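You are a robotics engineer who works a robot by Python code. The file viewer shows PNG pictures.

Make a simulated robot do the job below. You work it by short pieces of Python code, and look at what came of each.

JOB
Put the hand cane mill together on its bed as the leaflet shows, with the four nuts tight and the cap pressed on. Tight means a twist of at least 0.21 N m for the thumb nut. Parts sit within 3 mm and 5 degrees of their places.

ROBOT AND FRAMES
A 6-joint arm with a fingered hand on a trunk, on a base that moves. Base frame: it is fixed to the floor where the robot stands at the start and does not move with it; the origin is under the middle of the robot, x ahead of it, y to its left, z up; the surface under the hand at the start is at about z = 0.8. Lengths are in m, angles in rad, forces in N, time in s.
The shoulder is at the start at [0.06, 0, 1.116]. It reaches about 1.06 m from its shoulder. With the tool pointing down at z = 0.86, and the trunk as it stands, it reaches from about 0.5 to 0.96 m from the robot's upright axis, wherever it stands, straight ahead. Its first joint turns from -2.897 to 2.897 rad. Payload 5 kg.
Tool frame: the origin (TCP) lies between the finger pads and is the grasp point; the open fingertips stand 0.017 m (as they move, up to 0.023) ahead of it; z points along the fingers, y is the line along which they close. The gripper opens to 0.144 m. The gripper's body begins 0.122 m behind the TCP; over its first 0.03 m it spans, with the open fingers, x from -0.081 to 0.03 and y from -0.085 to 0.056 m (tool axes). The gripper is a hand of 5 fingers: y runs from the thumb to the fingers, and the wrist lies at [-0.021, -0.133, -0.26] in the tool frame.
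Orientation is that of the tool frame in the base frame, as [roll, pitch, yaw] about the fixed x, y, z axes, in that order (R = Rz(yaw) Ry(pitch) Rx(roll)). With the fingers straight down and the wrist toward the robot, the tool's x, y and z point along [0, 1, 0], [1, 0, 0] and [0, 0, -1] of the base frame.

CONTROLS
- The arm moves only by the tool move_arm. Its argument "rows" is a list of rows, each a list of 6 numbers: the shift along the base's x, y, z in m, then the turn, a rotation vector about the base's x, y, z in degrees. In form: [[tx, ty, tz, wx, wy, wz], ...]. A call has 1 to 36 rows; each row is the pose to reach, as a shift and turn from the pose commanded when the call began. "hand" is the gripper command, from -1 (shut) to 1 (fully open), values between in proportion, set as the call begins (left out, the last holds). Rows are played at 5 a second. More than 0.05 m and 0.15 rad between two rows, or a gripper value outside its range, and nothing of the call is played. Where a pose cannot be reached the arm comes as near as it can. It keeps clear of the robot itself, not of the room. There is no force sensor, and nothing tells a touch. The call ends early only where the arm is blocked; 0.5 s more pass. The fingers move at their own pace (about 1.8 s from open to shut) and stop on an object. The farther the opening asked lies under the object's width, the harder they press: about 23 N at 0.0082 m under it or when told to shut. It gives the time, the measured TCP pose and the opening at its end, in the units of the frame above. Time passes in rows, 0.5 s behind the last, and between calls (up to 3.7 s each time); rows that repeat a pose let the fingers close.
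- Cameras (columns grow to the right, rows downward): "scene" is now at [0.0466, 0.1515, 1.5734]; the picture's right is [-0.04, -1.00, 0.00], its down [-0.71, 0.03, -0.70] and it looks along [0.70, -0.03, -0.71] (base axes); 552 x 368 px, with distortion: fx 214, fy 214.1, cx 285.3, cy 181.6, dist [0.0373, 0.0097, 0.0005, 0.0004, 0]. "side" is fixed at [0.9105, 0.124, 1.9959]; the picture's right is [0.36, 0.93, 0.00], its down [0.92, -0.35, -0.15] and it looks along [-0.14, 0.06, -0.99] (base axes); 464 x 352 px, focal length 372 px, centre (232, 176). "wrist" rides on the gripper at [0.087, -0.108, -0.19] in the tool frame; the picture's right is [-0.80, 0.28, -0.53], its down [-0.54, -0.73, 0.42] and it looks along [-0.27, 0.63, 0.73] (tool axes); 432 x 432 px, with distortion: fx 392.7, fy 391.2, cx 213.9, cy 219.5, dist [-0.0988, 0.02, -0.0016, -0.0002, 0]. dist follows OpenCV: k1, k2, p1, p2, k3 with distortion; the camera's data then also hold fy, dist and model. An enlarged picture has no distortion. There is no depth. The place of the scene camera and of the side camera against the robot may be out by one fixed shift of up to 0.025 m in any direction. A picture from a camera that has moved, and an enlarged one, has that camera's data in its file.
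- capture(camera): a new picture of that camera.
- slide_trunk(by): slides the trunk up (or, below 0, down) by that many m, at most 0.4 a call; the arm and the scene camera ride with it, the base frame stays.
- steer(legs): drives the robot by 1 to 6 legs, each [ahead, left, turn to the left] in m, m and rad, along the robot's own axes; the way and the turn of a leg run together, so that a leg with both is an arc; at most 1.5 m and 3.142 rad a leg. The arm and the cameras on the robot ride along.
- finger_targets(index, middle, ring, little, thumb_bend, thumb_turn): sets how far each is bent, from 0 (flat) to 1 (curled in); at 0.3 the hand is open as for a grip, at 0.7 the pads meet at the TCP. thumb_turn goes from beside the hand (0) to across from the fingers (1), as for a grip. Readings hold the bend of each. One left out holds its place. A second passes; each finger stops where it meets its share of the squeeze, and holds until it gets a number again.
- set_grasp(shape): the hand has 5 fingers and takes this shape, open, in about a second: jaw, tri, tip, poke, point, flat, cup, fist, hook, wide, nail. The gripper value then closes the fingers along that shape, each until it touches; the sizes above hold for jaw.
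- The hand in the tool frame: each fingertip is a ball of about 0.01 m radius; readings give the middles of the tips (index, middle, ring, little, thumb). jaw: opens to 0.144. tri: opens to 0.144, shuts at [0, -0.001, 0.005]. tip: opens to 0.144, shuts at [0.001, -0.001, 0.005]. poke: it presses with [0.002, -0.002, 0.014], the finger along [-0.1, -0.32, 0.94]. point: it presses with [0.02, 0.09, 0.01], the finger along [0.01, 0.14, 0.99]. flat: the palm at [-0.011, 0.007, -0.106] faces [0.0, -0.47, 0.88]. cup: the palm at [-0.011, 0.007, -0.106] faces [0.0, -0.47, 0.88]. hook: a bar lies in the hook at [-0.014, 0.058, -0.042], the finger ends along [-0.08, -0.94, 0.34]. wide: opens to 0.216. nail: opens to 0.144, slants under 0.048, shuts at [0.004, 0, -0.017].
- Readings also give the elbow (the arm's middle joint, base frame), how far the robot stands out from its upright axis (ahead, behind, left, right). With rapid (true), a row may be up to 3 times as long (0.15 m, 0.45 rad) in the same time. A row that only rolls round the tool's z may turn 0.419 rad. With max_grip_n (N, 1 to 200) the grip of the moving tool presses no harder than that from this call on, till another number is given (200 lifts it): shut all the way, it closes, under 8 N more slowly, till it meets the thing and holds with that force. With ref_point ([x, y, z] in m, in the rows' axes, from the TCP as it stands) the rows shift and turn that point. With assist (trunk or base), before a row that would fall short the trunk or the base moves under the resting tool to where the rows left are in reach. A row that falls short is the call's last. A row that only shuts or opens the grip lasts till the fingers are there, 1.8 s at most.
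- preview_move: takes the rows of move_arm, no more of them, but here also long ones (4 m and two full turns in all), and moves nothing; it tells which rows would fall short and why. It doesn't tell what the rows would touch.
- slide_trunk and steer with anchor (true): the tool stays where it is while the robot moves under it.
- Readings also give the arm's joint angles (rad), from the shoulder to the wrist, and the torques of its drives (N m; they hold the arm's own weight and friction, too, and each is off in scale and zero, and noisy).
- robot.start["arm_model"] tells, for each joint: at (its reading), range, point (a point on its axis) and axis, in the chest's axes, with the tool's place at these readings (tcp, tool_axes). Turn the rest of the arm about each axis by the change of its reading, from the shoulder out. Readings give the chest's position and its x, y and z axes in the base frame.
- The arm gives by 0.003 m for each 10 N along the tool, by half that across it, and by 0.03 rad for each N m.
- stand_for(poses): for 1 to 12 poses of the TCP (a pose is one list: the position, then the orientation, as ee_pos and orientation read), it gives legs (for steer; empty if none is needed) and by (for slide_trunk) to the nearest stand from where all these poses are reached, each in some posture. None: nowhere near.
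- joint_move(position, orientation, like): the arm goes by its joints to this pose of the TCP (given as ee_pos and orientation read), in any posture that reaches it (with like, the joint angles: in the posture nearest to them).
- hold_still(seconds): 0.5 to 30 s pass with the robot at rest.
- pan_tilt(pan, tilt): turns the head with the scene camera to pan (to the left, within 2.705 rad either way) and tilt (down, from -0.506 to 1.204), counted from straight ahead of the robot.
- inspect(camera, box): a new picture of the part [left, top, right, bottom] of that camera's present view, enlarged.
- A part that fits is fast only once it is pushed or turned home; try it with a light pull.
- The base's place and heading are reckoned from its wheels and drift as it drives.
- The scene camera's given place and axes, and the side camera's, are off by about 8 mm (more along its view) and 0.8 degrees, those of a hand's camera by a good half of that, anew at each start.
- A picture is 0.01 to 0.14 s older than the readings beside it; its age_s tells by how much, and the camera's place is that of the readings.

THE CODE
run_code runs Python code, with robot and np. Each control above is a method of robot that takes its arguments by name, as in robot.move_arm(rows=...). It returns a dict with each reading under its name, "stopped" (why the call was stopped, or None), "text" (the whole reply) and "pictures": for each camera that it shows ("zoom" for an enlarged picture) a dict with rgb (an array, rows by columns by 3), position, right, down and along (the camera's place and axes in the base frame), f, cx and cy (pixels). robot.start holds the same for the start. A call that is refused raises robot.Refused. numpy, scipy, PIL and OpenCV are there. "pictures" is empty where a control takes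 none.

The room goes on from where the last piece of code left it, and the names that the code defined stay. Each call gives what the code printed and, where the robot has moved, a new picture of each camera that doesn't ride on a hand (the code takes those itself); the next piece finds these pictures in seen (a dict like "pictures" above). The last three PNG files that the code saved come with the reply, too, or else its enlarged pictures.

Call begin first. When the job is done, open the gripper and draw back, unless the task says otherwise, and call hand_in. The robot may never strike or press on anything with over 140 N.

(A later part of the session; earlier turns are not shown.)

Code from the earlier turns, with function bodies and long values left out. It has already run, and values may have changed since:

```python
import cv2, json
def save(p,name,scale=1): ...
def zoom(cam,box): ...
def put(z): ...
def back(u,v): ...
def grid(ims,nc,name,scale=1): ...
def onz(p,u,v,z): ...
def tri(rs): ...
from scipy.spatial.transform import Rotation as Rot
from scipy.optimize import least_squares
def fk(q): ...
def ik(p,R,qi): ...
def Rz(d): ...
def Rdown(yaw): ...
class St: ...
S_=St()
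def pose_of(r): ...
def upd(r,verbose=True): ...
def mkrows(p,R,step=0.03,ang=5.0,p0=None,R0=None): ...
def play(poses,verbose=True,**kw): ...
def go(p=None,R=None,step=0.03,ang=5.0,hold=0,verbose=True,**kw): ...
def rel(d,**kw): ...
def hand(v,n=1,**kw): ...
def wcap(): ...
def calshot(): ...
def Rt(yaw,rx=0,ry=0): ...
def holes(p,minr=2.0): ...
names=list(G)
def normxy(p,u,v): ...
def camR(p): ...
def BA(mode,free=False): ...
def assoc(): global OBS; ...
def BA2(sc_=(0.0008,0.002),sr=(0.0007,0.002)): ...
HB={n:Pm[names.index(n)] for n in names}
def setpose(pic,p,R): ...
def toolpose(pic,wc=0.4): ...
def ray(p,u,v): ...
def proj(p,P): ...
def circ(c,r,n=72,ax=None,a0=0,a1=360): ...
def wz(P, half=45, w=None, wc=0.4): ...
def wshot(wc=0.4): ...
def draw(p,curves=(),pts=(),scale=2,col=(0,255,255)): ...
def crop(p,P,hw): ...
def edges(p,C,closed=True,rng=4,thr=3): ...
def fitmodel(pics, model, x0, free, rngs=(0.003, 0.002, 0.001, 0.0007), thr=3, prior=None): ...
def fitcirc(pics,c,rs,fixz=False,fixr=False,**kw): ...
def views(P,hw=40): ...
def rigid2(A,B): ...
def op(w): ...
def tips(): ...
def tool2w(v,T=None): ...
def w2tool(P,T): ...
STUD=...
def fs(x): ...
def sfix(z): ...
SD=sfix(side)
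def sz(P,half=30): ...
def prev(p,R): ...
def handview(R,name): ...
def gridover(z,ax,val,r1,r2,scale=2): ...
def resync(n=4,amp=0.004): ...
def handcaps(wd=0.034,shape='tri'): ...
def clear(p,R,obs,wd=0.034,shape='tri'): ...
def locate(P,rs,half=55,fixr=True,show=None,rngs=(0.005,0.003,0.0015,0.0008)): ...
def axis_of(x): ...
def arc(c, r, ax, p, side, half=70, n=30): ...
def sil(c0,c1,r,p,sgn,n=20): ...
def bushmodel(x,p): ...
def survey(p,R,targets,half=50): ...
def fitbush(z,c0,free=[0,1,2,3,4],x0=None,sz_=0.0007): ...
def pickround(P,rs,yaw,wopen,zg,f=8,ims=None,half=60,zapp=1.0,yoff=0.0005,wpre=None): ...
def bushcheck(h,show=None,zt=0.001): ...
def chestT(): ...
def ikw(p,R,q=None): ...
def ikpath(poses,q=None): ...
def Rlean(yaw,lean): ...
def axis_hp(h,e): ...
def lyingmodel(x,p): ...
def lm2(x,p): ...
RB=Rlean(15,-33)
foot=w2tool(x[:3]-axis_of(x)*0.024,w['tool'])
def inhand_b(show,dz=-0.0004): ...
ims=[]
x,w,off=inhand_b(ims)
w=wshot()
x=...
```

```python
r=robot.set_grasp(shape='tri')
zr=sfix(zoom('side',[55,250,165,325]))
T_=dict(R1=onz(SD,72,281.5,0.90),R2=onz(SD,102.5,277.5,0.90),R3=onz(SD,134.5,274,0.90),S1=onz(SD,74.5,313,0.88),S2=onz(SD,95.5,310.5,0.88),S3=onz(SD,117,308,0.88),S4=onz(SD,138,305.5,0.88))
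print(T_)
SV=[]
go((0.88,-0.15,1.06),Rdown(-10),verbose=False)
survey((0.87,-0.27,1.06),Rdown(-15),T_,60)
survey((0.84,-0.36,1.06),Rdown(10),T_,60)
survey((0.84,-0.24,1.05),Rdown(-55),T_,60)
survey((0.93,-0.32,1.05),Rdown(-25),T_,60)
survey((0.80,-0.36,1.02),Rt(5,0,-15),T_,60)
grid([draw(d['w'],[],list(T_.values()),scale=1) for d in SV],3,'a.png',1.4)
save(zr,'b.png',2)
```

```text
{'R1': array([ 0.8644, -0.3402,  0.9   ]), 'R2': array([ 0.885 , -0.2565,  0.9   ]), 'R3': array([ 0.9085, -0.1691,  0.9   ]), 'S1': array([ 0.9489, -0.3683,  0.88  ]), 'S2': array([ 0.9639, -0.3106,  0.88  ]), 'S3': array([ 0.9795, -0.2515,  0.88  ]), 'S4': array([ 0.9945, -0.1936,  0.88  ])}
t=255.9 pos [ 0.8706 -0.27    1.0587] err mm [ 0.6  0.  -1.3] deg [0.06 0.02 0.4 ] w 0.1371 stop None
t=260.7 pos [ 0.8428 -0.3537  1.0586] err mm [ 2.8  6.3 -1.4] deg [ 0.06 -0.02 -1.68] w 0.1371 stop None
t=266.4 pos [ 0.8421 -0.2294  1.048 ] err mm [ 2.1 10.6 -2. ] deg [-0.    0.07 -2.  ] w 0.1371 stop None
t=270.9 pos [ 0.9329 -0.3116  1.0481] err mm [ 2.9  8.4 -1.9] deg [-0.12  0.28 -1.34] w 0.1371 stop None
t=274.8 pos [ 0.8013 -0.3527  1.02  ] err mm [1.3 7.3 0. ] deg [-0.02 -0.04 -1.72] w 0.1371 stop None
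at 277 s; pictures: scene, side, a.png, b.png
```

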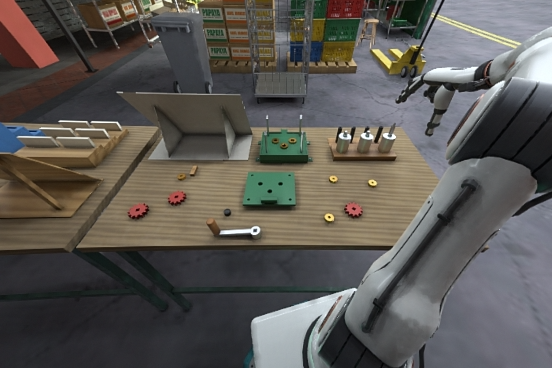

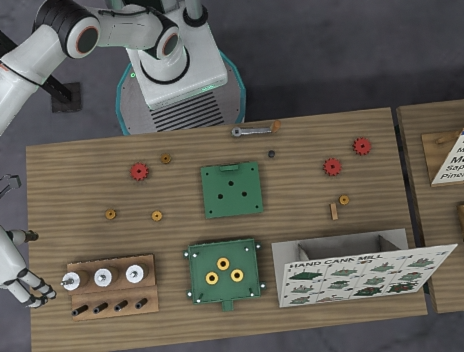

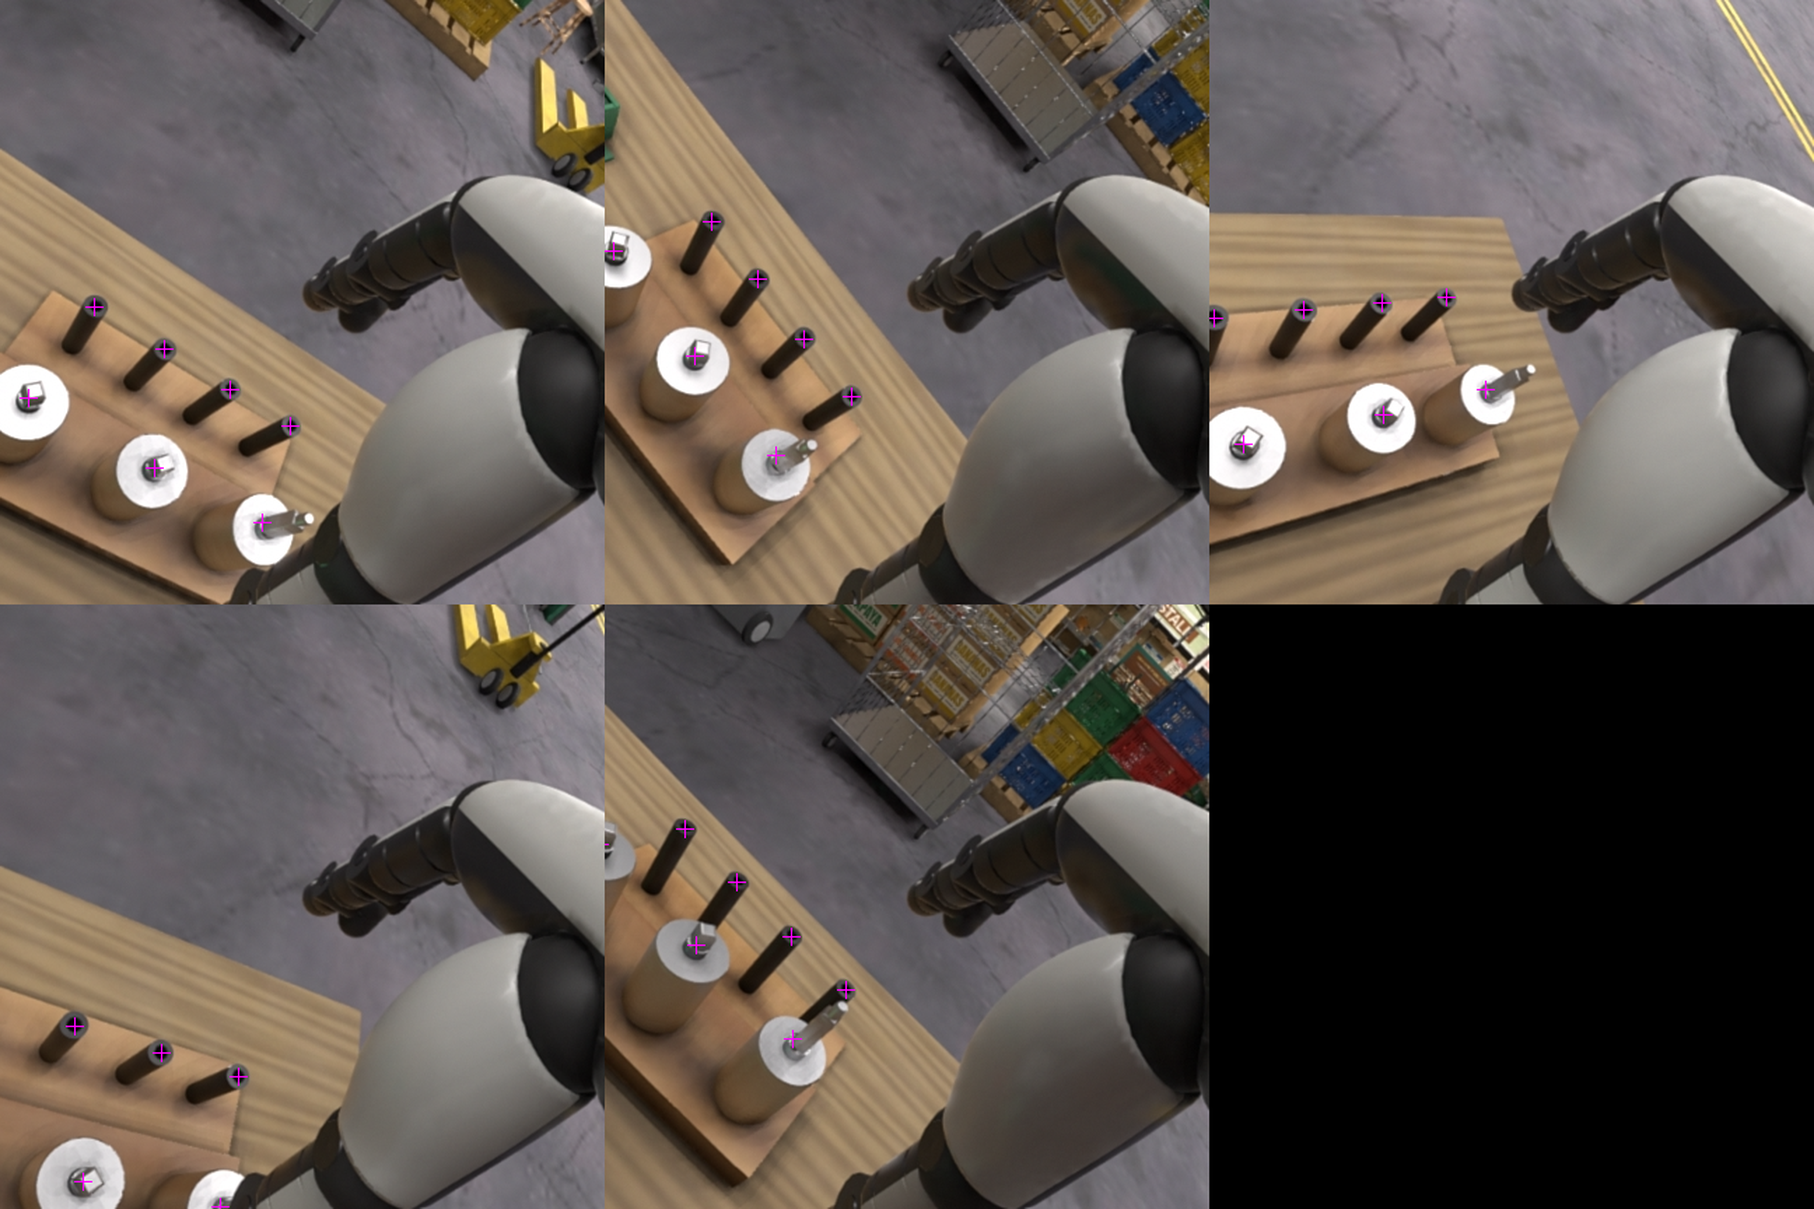

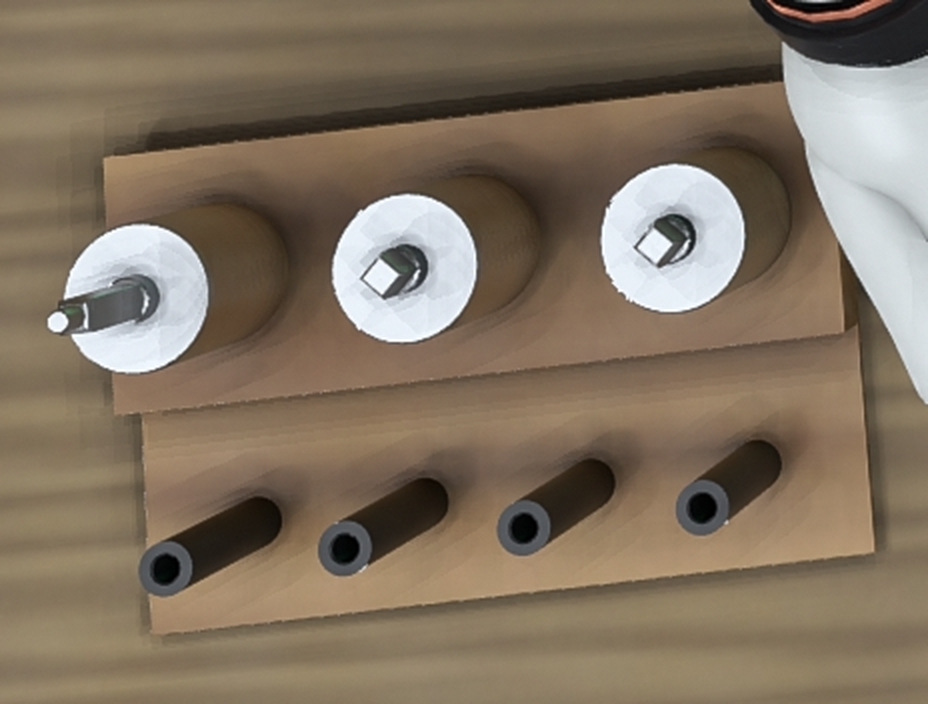

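```python
print(S_.r['text'][:300]); print(S_.r['chest position'],S_.r['robot x, y, heading'])
go((0.80,-0.22,1.05),Rdown(-20),verbose=False);resync(6);go(R=Rdown(-20))
RK={}
for n in T_:
    ps=[d[n] for d in SV if n in d and 45<proj(d[n],T_[n])[0].min() and proj(d[n],T_[n])[0].max()<390]
    if n[0]=='R': x,e,k=fitcirc(ps,T_[n]-[0,0,0.003],[0.024],rngs=(0.006,0.004,0.002,0.001),thr=12)
    else: x,e,k=fitcirc(ps,T_[n],[0.0085,0.0045],rngs=(0.003,0.002,0.001))
    RK[n]=x;print(n,len(ps),x,round(e,3),k,np.linalg.norm(x[:2]-[0.2135,0.1235]))
def ticks(c,z0,z1): return np.array([[c[0],c[1],z] for z in np.arange(z0,z1+1e-6,0.01)])
ims=[]
for d,n in [(SV[4],'R1'),(SV[2],'R1'),(SV[1],'R1'),(SV[4],'R2'),(SV[2],'R2'),(SV[4],'S3')]:
    x=RK[n];ims.append(draw(d[n],[circ(x[:3],x[3],24),ticks(x,x[2],x[2]+0.07),circ(x[:3]-[0,0,0.066],x[3],24)],scale=1))
grid(ims,3,'a.png',1.4)
```

```text
time: 274.8
ee_pos: [0.8013, -0.3527, 1.02]
orientation: [2.88, 0.023, 1.625]
width: 0.1371
shape: tri
bend: [0.31, 0.3, 0.95, 0.96, 0.33, 0.97]
fingertips: [[0.0122, 0.0803, 0.0054], [-0.012, 0.0817, 0.0069], [-0.0347, -0.0104, -0.0782], [-0.0519, -0.0117, -0.0877], [-0.0007, -0.0833, 0.0033]]
join
[0.214, 0.1229, 0.9551] [0.2135, 0.1222, -0.0]
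resync [ 1.4333  7.95   -0.0667] [-0.3538  0.0366 -1.5313]
t=286.6 pos [ 0.8019 -0.2125  1.0495] err mm [ 0.5 -0.4 -0.4] deg [ 0.07  0.01 -0.1 ] w 0.1371 stop None
R1 4 [ 0.861  -0.3444  0.8956  0.024 ] 0.154 238 0.7988695937962623
R2 5 [ 0.8845 -0.2572  0.8951  0.0241] 0.225 316 0.7714484222464523
R3 2 [ 0.9081 -0.1702  0.8935  0.0242] 0.066 112 0.7541511572263239
S1 5 [ 0.9482 -0.3676  0.8821  0.009   0.0051] 0.177 624 0.8837708530037535
S2 5 [ 0.9639 -0.3096  0.8819  0.009   0.005 ] 0.194 642 0.8664071234167324
S3 5 [ 0.9794 -0.2515  0.8819  0.009   0.0051] 0.169 631 0.8527814391026548
S4 3 [ 0.9952 -0.1937  0.8813  0.009   0.0045] 0.243 410 0.8435609825503071
at 287 s; pictures: scene, side, a.png
```

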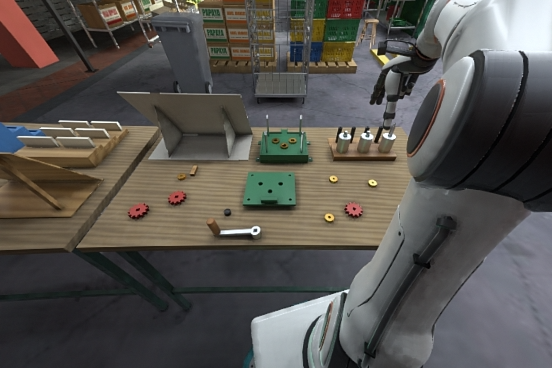

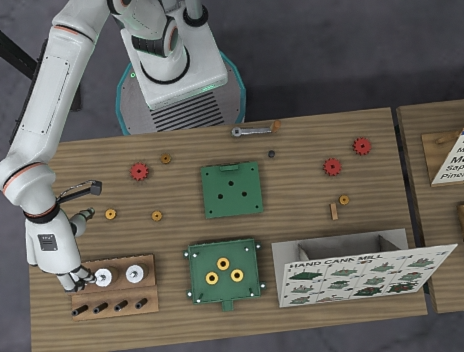

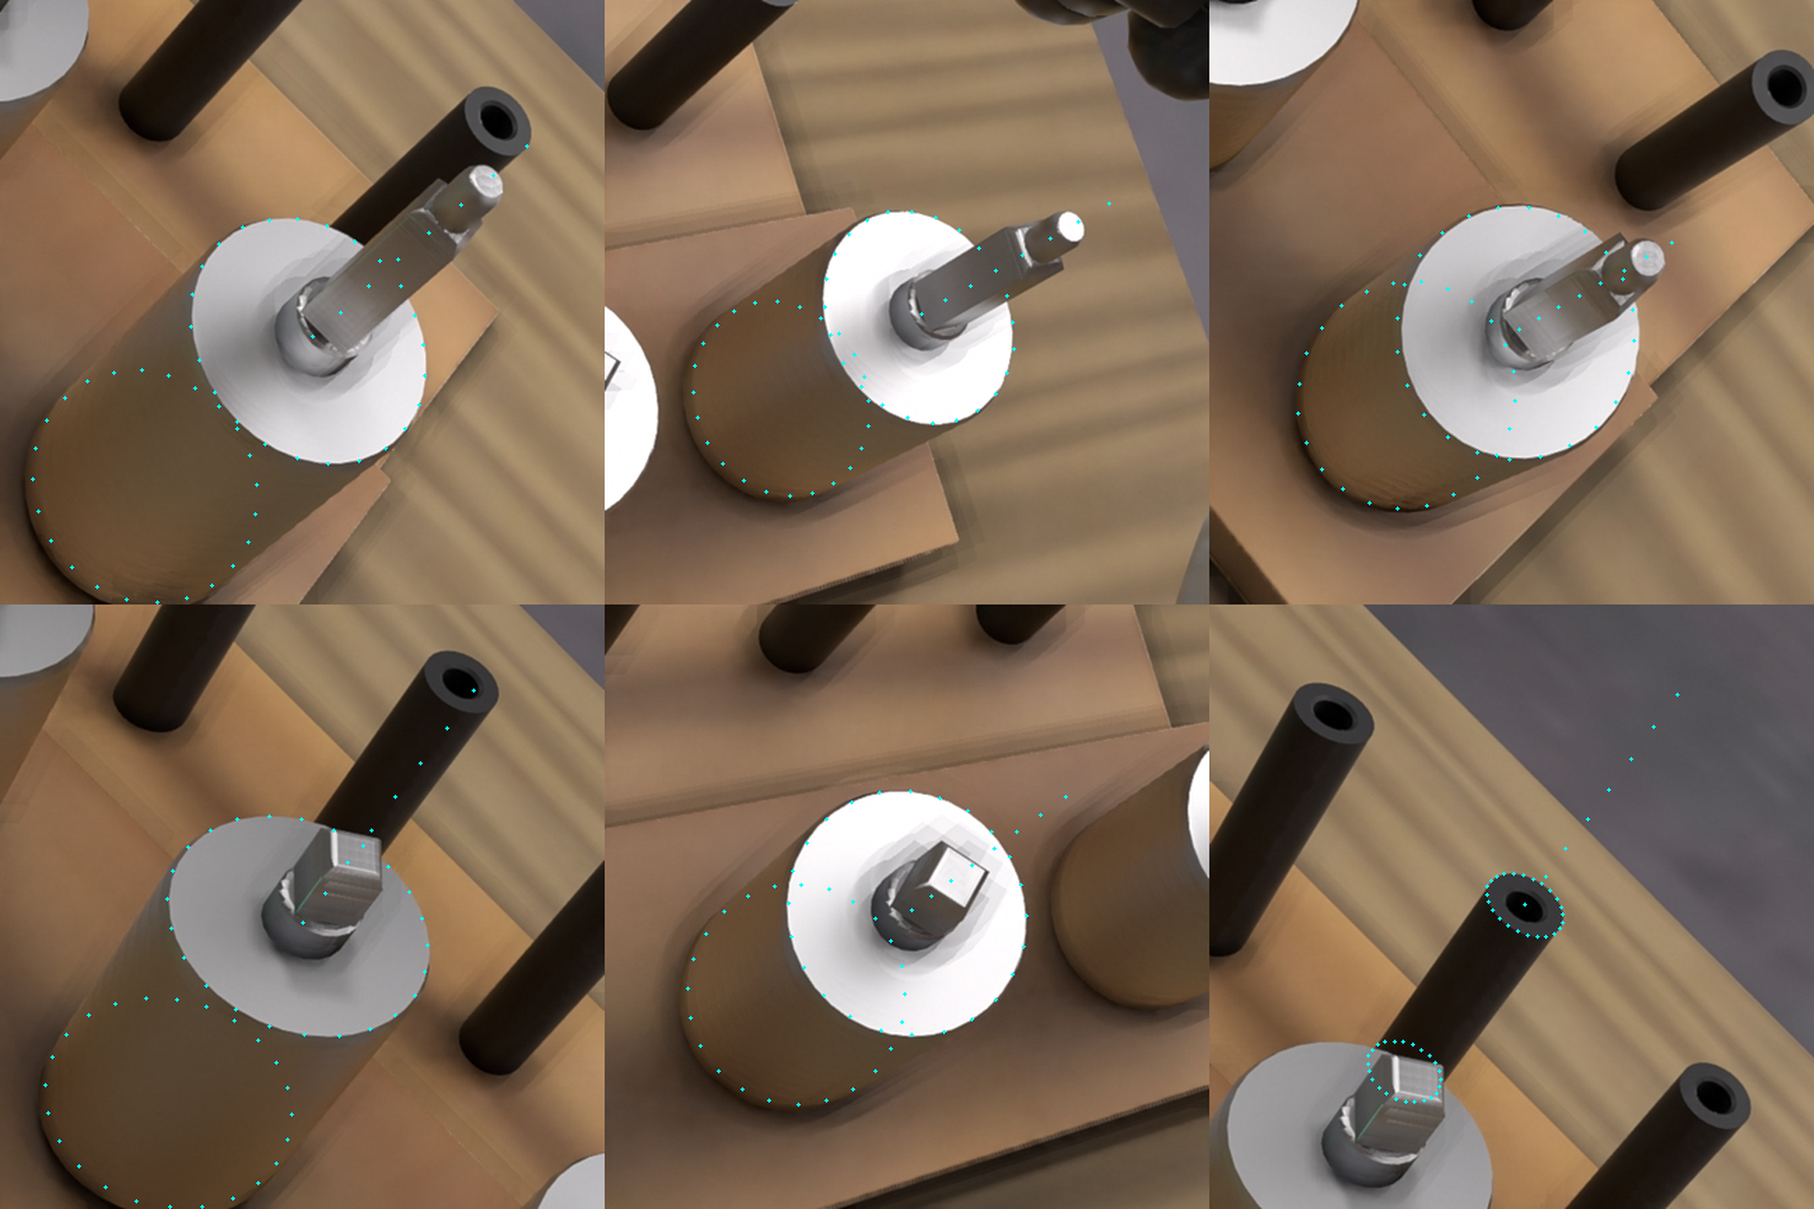

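```python
def sqcorn(c,h,ang):
    a=np.radians(ang)+np.pi/4+np.arange(4)*np.pi/2;return np.array(c)+h*np.sqrt(2)*np.c_[np.cos(a),np.sin(a),0*a]
def sqedges(c,h,ang,n=10):
    K=sqcorn(c,h,ang);return [(np.linspace(K[i]*0.85+K[(i+1)%4]*0.15,K[i]*0.15+K[(i+1)%4]*0.85,n),False) for i in range(4)]
def ortho(p,c,z,half=0.03,N=400):
    # top-down resample of plane z; picture up = +x, left = +y
    s=np.linspace(half,-half,N);X,Y=np.meshgrid(c[0]+s,c[1]+s,indexing='ij')
    U=proj(p,np.c_[X.ravel(),Y.ravel(),np.full(N*N,z)]).astype(np.float32)
    im=cv2.remap(np.asarray(p['rgb']).astype(np.uint8),U[:,0].reshape(N,N),U[:,1].reshape(N,N),cv2.INTER_CUBIC)
    return im
ims=[]
for n,vs,dz in [('R1',(0,1,2,4),0.049),('R2',(0,1,2,4),0.025),('R3',(0,1,2,3),0.025)]:
    for v in vs:
        if n in SV[v]:
            im=ortho(SV[v][n],RK[n],0.8952+dz,0.015,400);cv2.drawMarker(im,(200,200),(255,0,255),cv2.MARKER_CROSS,10,1);ims.append(im)
        else: ims.append(np.zeros((400,400,3)))
grid(ims,4,'a.png')
```

```text
at 287 s; pictures: a.png
```

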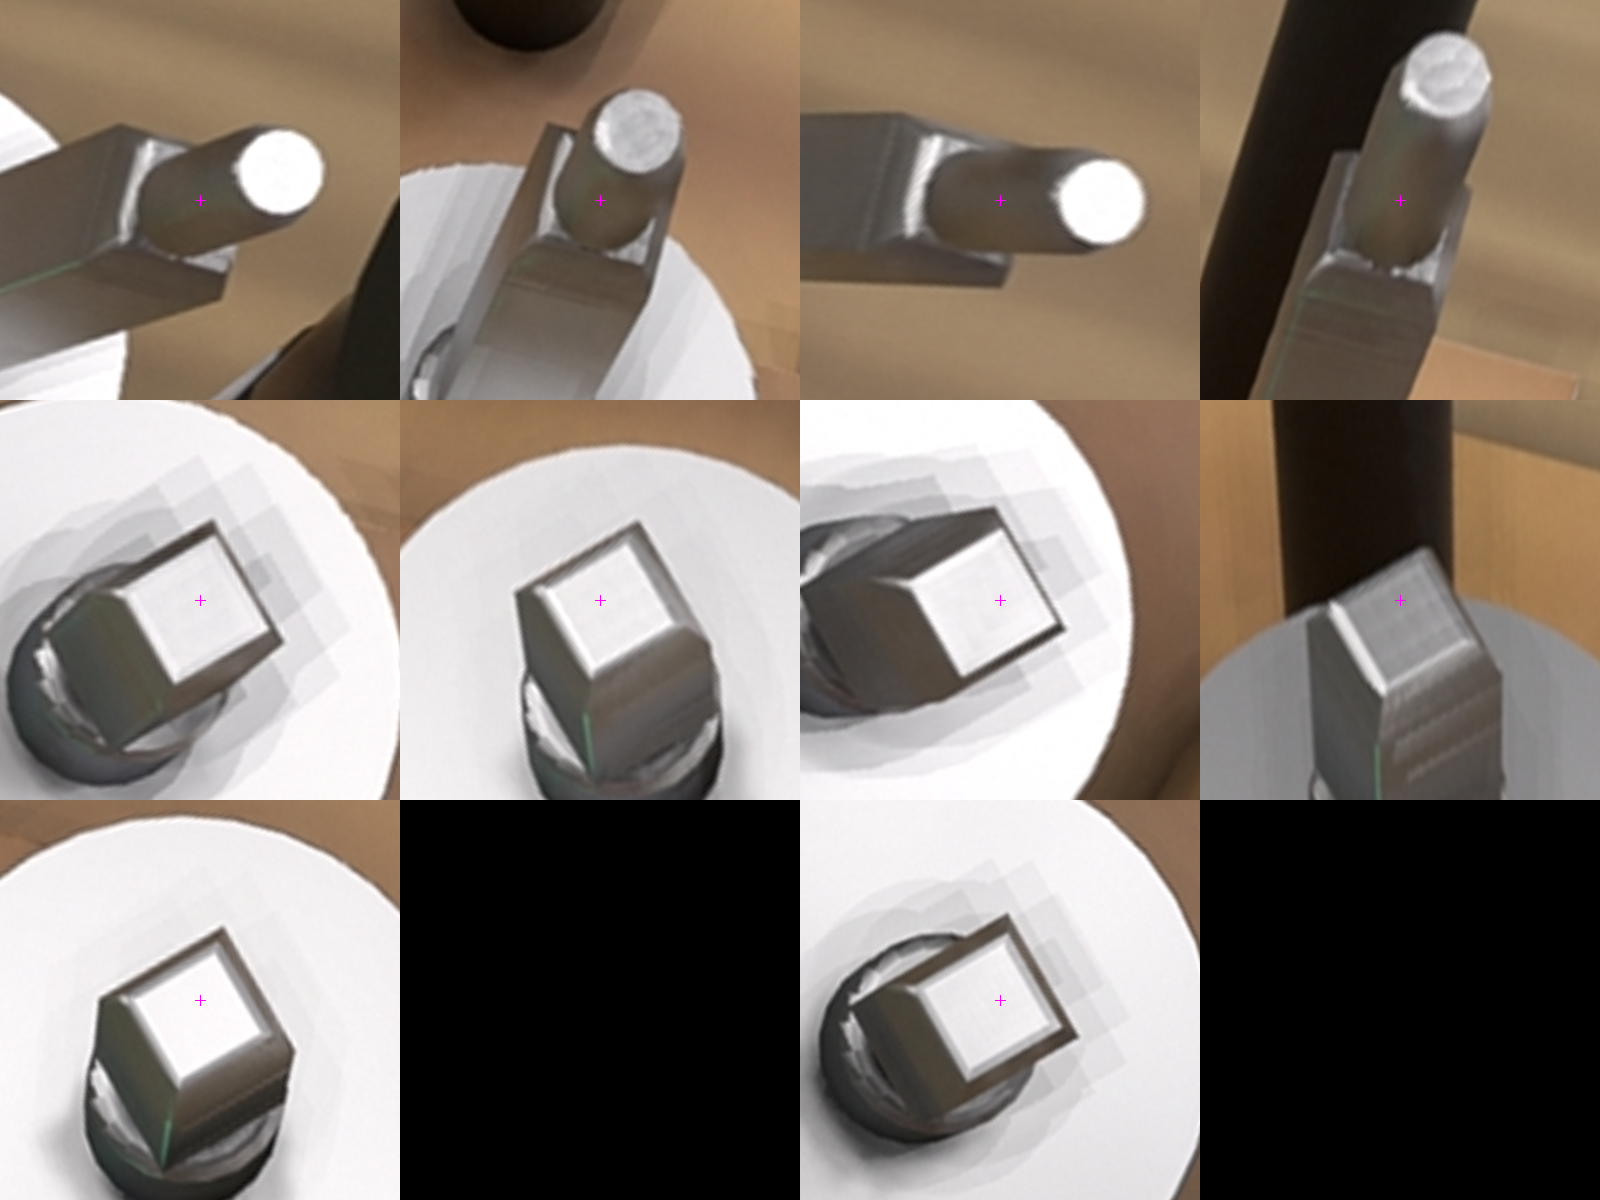

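```python
_upd=upd
def upd(r,verbose=True):
    _upd(r,verbose);p,R=pose_of(r)
    if np.linalg.norm(p-S_.p)>0.0045 or Rot.from_matrix(R@S_.R.T).magnitude()>0.022: print('WARN off',np.round((p-S_.p)*1e3,1),np.round(Rot.from_matrix(R@S_.R.T).as_rotvec(degrees=True),1),r['joint angles'])
    return r
def rollerpick(P,yaw,ims,f=200):
    go(np.r_[P[:2],1.03],Rdown(yaw),hand=op(0.075),verbose=False)
    go(P+[0,0,0.035],step=0.02,hold=1,verbose=False)
    w=wshot();z=wz(P,75,w);x,e,n=fitcirc([z],P,[0.024],fixz=True,fixr=True,rngs=(0.004,0.002,0.001),thr=10);print(x-np.r_[P,0],e,n)
    ims.append(draw(z,[circ(x[:3],0.024,24)],scale=1));assert e<0.2
    P=(P+x[:3])/2
    go(P-[0,0,0.008]-S_.R@[0,0.0005,0],step=0.008,hold=1)
    w=wshot();z=wz(P,85,w);x,e,n=fitcirc([z],P,[0.024],fixz=True,fixr=True,rngs=(0.004,0.002,0.001),thr=10);print(x-np.r_[P,0],e,n,w2tool(x[:3],z['tool']))
    ims.append(draw(z,[circ(x[:3],0.024,24)],scale=1));assert e<0.2 and np.linalg.norm(x[:3]-P)<0.003
    hand(op(0.056),verbose=False)
    hand(-1,n=2,max_grip_n=f);print(tips())
    ims.append(wz(P,85))
    return P
ims=[];P=rollerpick(np.array([0.861,-0.3444,0.8952]),-15,ims,f=20)
rel([0,0,0.012],step=0.003,hold=1);print(tips(),S_.r['joint torques'])
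ims.append(wz(P+[0,0,0.012],85))
grid(ims,4,'a.png',1)
```

```text
[ 0.0007 -0.0003  0.      0.024 ] 0.1302867711221224 63
t=293.5 pos [ 0.8599 -0.3437  0.8857] err mm [-1.   0.7 -1.5] deg [-0.02  0.16 -0.17] w 0.0746 stop None
[-0.0001  0.0006  0.      0.024 ] 0.08538052827389547 61 [ 0.0003  0.0006 -0.0087]
t=296.3 pos [ 0.8599 -0.3436  0.8856] err mm [-1.   0.8 -1.6] deg [-0.02  0.16 -0.06] w 0.0434 stop None
[[ 0.0116  0.0296  0.0055]
 [-0.0129  0.03    0.0046]
 [-0.0001 -0.0326  0.0044]]
t=297.8 pos [ 0.8604 -0.3438  0.899 ] err mm [-0.5  0.6 -0.2] deg [-0.02  0.16 -0.06] w 0.0431 stop None
[[ 0.0116  0.0296  0.0055]
 [-0.0129  0.03    0.0046]
 [-0.0001 -0.0326  0.0044]] [-0.91, -43.33, -0.32, -22.36, 1.98, -1.46, 0.0]
at 298 s; pictures: scene, side, a.png
```

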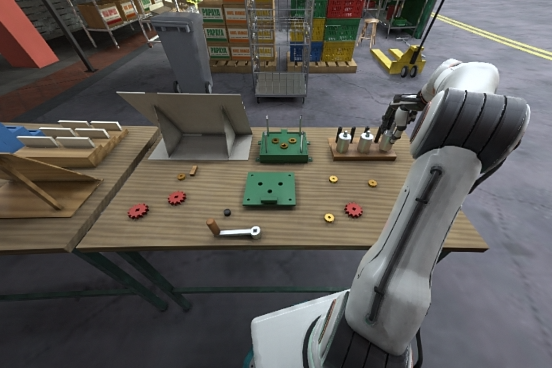

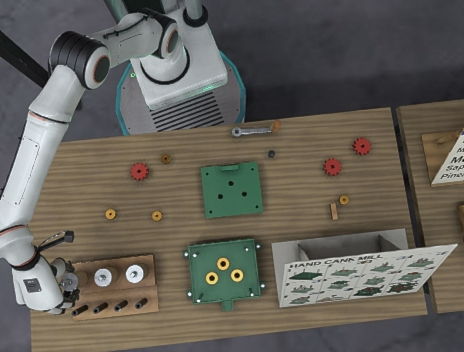

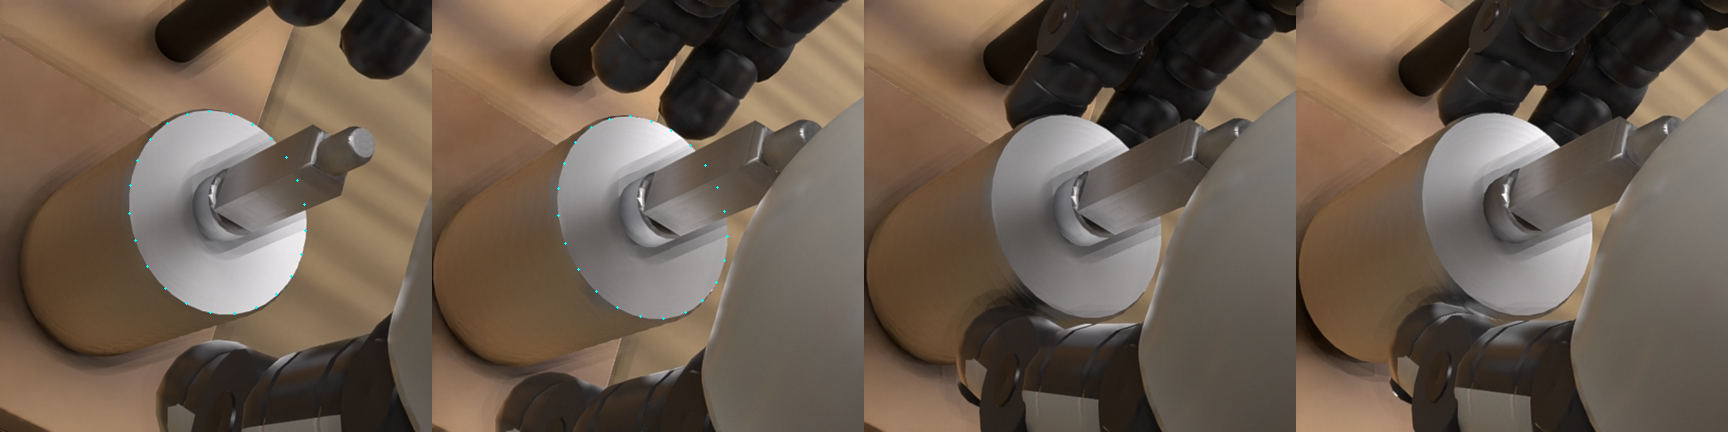

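```python
rel([0,0,0.03],step=0.005,verbose=False)
rel([0,0,0.13],step=0.025,verbose=False)
go((0.86,-0.12,1.06),step=0.025,hold=1);print(tips())
# scene camera calibration
zs=[zoom('scene',[240,165,300,210]),zoom('scene',[255,110,315,160])]
sc_nom=seen['scene']
obs=[]
for cc,rr in holes(zs[0]):
    P=onz(zs[0],*cc,0.83);n=min([k for k in names if k[0]=='p'],key=lambda n:np.linalg.norm(HB[n][:2]-P[:2]));print(n,P-HB[n]);obs.append((HB[n],normxy(zs[0],*cc)))
Rc0=camR(zs[0]);pc0=np.array(zs[0]['position'])
def fs(x):
    R=Rc0@Rot.from_rotvec(x[:3]).as_matrix();res=[]
    for P,o in obs:
        X=R.T@(P-pc0-x[3:]);res+=list((X[:2]/X[2]-o)*0.8/0.0002)
    return np.r_[res,x[:3]/0.014,x[3:]/0.02]
s=least_squares(fs,np.zeros(6),x_scale=1e-3);SCX=s.x;print(s.x)
def cfix(z,x=None):
    x=SCX if x is None else x;q=dict(z);R0=camR(z);q['position']=np.array(z['position'])+x[3:];q['right'],q['down'],q['along']=(R0@Rot.from_rotvec(x[:3]).as_matrix()).T;return q
def cz(P,half=16):
    base=cfix(robot.capture(camera='scene')['pictures']['scene']);u,v=proj(base,P)[0]
    return cfix(zoom('scene',[round(u-half*1.5),round(v-half),round(u+half*1.5),round(v+half)]))
zb_=cfix(zs[1]);zroll=cz(tool2w([0,0,0.03]),32)
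grid([draw(zb_,[circ(HB[k]+[0,0,0.008],0.017,24) for k in('bN','bL','bR')],list(STUD.values())),draw(zroll,[ticks(S_.p,S_.p[2]+0.0087-0.1,S_.p[2]+0.0087+0.06)])],1,'a.png')
ZS_CAL=zs
```

```text
t=303.7 pos [ 0.8591 -0.1198  1.0591] err mm [-0.9  0.2 -0.9] deg [ 0.01  0.03 -0.17] w 0.0419 stop None
[[ 0.0116  0.0296  0.0055]
 [-0.0137  0.0297  0.0064]
 [ 0.     -0.033   0.004 ]]
pFL [0.0197 0.001  0.009 ]
pFR [ 0.0203 -0.0015  0.0088]
pL [ 0.0188 -0.0001  0.0091]
pR [ 0.0192 -0.0012  0.009 ]
pN [ 0.0185 -0.0011  0.0091]
pNL [ 0.0173 -0.0003  0.0093]
pNR [ 0.0183 -0.0027  0.0088]
[ 0.0007  0.0145  0.0054 -0.0096  0.0109 -0.0172]
at 304 s; pictures: scene, side, a.png
```

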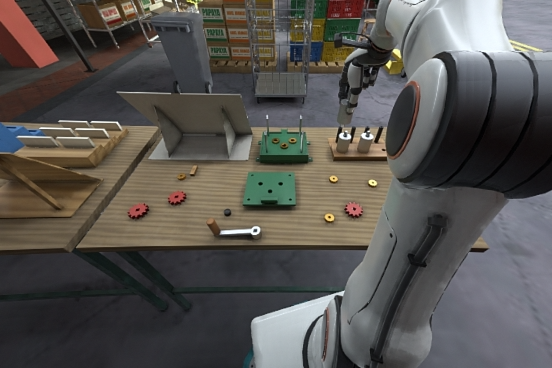

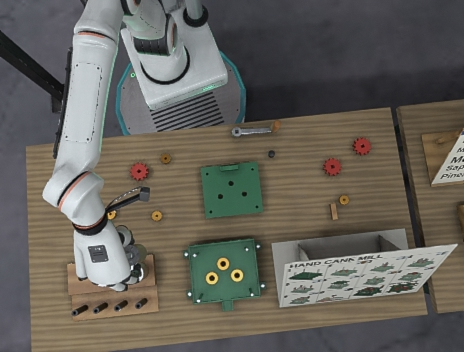

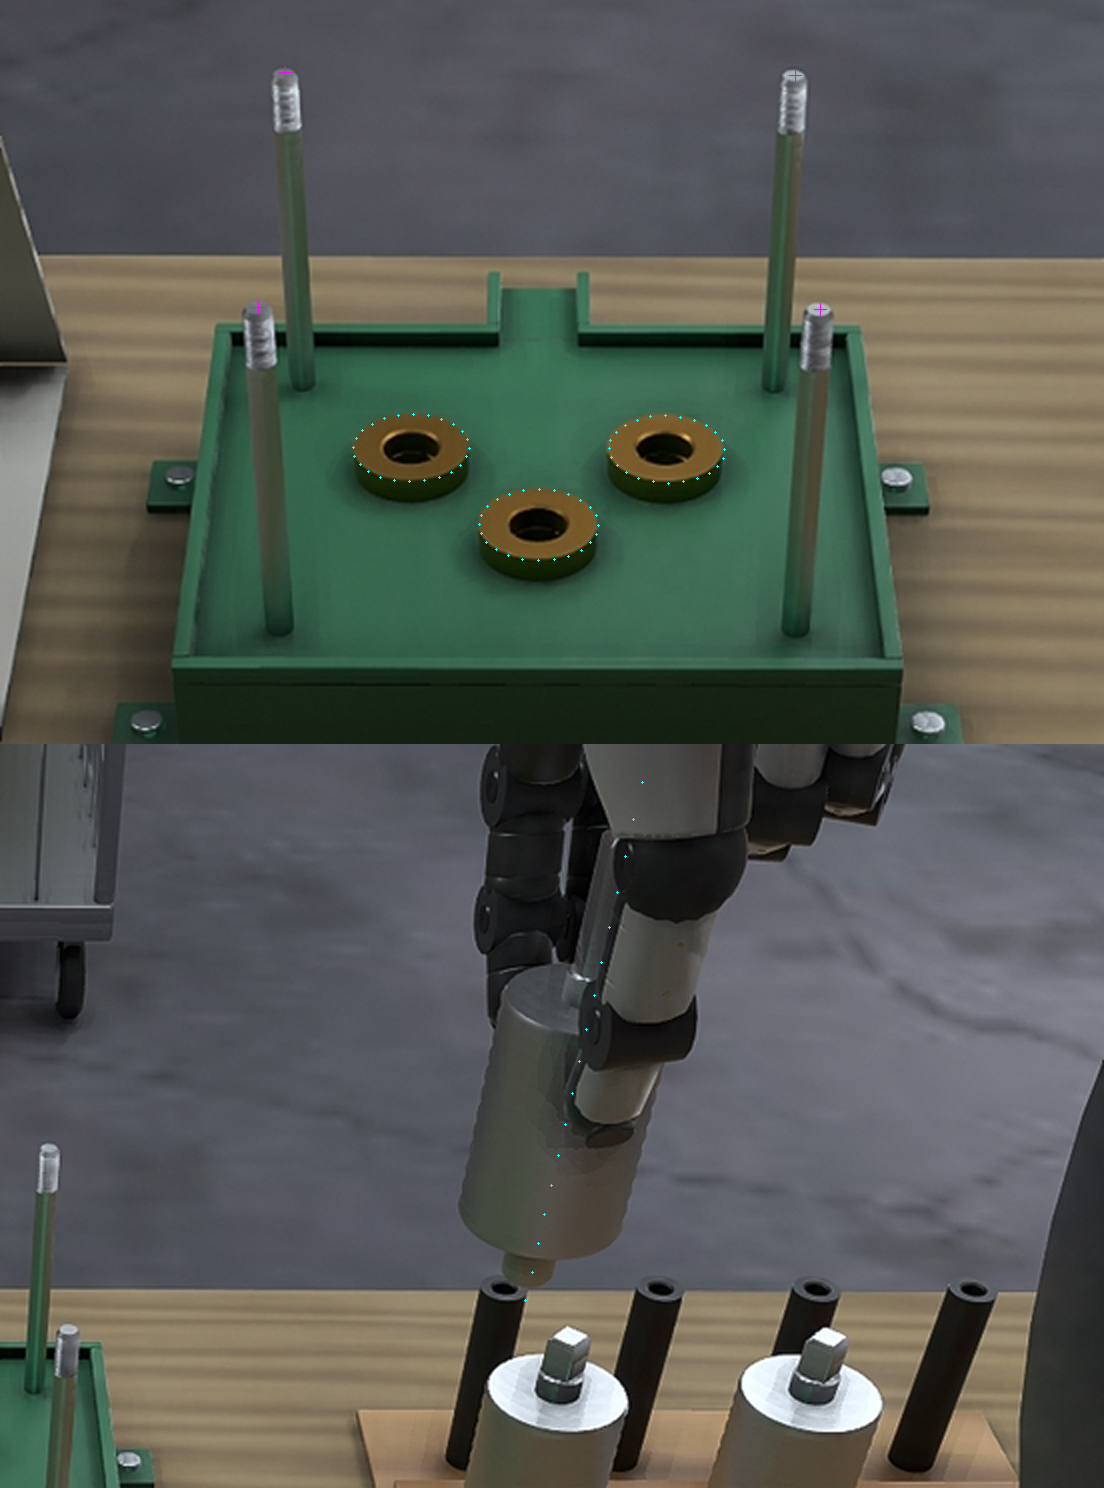

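```python
def rollermodel(x,p):
    a=axis_of(x);c=x[:3];L=x[5];rb=x[6];Lj=x[7];rj=x[8]
    out=[(circ(c,0.024,60,a),True),(arc(c-a*L,rb-0.0005,a,p,1,70),False)]+[(sil(c-a*0.028,c-a*(L-0.004),rb,p,s),False) for s in(-1,1)]
    if p.get('cam')=='scene': out+=[(arc(c-a*Lj,rj-0.0003,a,p,1,75),False)]+[(sil(c-a*(Lj-0.008),c-a*(Lj-0.002),rj,p,s,12),False) for s in(-1,1)]
    return out
RDIM=[0.068,0.0248,0.09,0.0075]
def rollcheck(h,ims,free=[0,1,3,4],zt=-0.0085,usescene=True):
    w=wshot();z=wz(tool2w([0,0,0.025]),90,w);top=tool2w([0,0.0005,zt],z['tool']);ps=[z]
    c=cz(top-[0,0,0.06],18);c['cam']='scene'
    if usescene: ps.append(c)
    x,e,n=fitmodel(ps,rollermodel,np.r_[top,0,0,RDIM],free,rngs=(0.003,0.002,0.001,0.0007),thr=2)
    a=axis_of(x);foot=x[:3]-a*x[7];T=HB[h]+[0,0,0.008]
    print('top in tool',np.round(w2tool(x[:3],z['tool'])*1e3,1),'tilt',np.round(np.degrees(x[3:5]),2),'dims',x[5:],'foot-bush',np.round((foot-T)*1e3,1),round(e,3),n)
    for q in (z,c): ims.append(draw(q,[C[::2] for C,_ in rollermodel(x,q)]+[circ(T,0.017,24),circ(T,0.009,16)],scale=2))
    return foot-T,x
go(np.r_[HB['bN'][:2],1.06],step=0.025,verbose=False)
go(np.r_[HB['bN'][:2],0.945],step=0.015,hold=1)
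ims=[];off,x=rollcheck('bN',ims,[0,1,3,4,5,6,7,8]);grid(ims,2,'a.png',0.9)
```

```text
t=308.6 pos [0.9748 0.0707 0.9442] err mm [ 0.9  0.1 -0.8] deg [ 0.19  0.04 -0.11] w 0.0418 stop None
top in tool [ 0.4  1.  -8.5] tilt [ 0.71 -0.28] dims [0.0698 0.0249 0.0895 0.008 ] foot-bush [ 0.4  0.5 16.3] 0.084 231
at 309 s; pictures: scene, side, a.png
```

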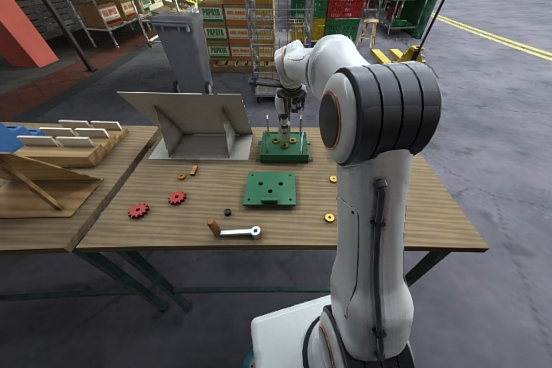

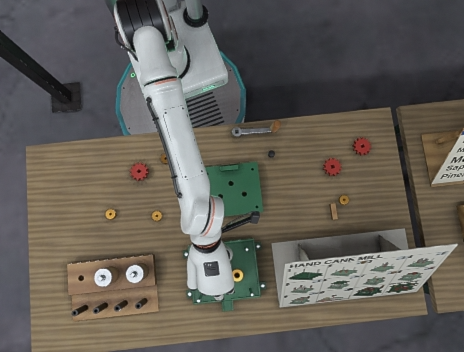

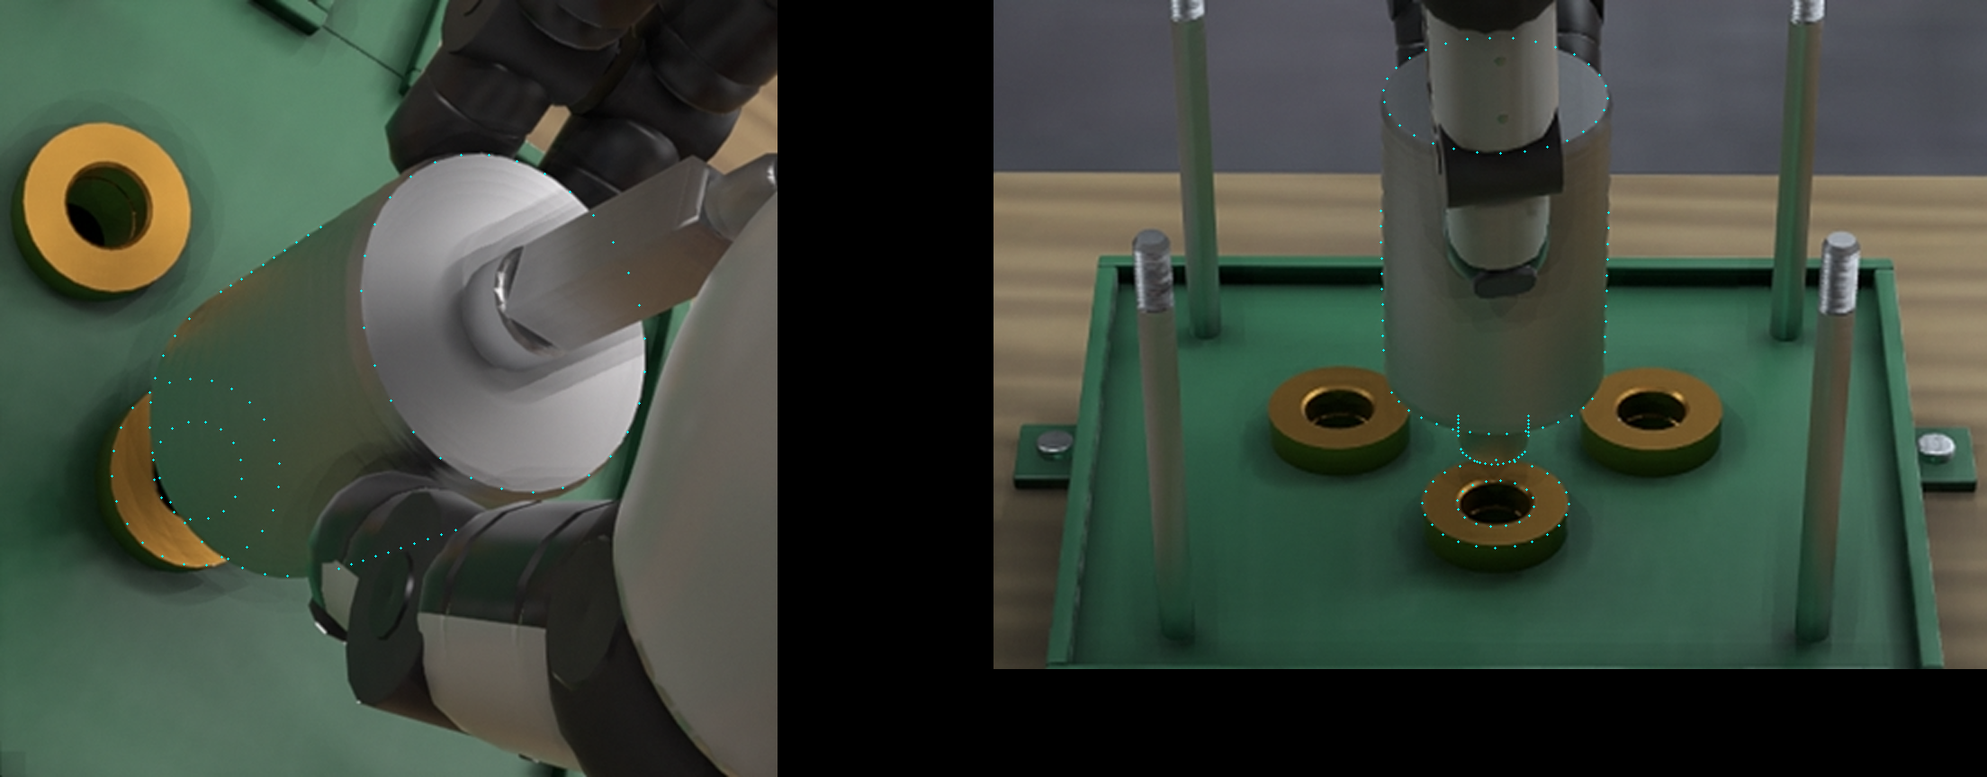

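```python
RDIM=[0.070,0.0249,0.0897,0.008]
ims=[]
go(S_.p+[-0.0004,-0.0005,-0.0135],step=0.004,hold=1)
off,x=rollcheck('bN',ims)
rel([-off[0]*0.7,-off[1]*0.7,-0.001],verbose=False)
print(S_.r['joint torques'])
rel([0,0,-0.007],step=0.0015,hold=1);print(S_.r['joint torques'])
off,x=rollcheck('bN',ims)
grid(ims,2,'a.png',0.8)
```

```text
t=309.8 pos [0.974  0.0698 0.9307] err mm [ 0.5 -0.3 -0.8] deg [ 0.13  0.06 -0.11] w 0.0418 stop None
top in tool [ 0.4  1.  -8.5] tilt [ 0.65 -0.32] dims [0.07   0.0249 0.0897 0.008 ] foot-bush [-0.3  0.2  2.8] 0.092 232
[-1.38, -38.36, 0.03, -23.58, -0.44, -2.85, 0.01]
t=311.8 pos [0.974  0.0701 0.9231] err mm [ 0.3  0.1 -0.4] deg [ 0.13  0.06 -0.11] w 0.0418 stop None
[-0.83, -38.29, -0.07, -22.95, -0.24, -2.97, 0.05]
top in tool [ 0.5  0.9 -8.5] tilt [ 0.84 -0.67] dims [0.07   0.0249 0.0897 0.008 ] foot-bush [-0.6  0.3 -5. ] 0.1 187
at 312 s; pictures: scene, side, a.png
```

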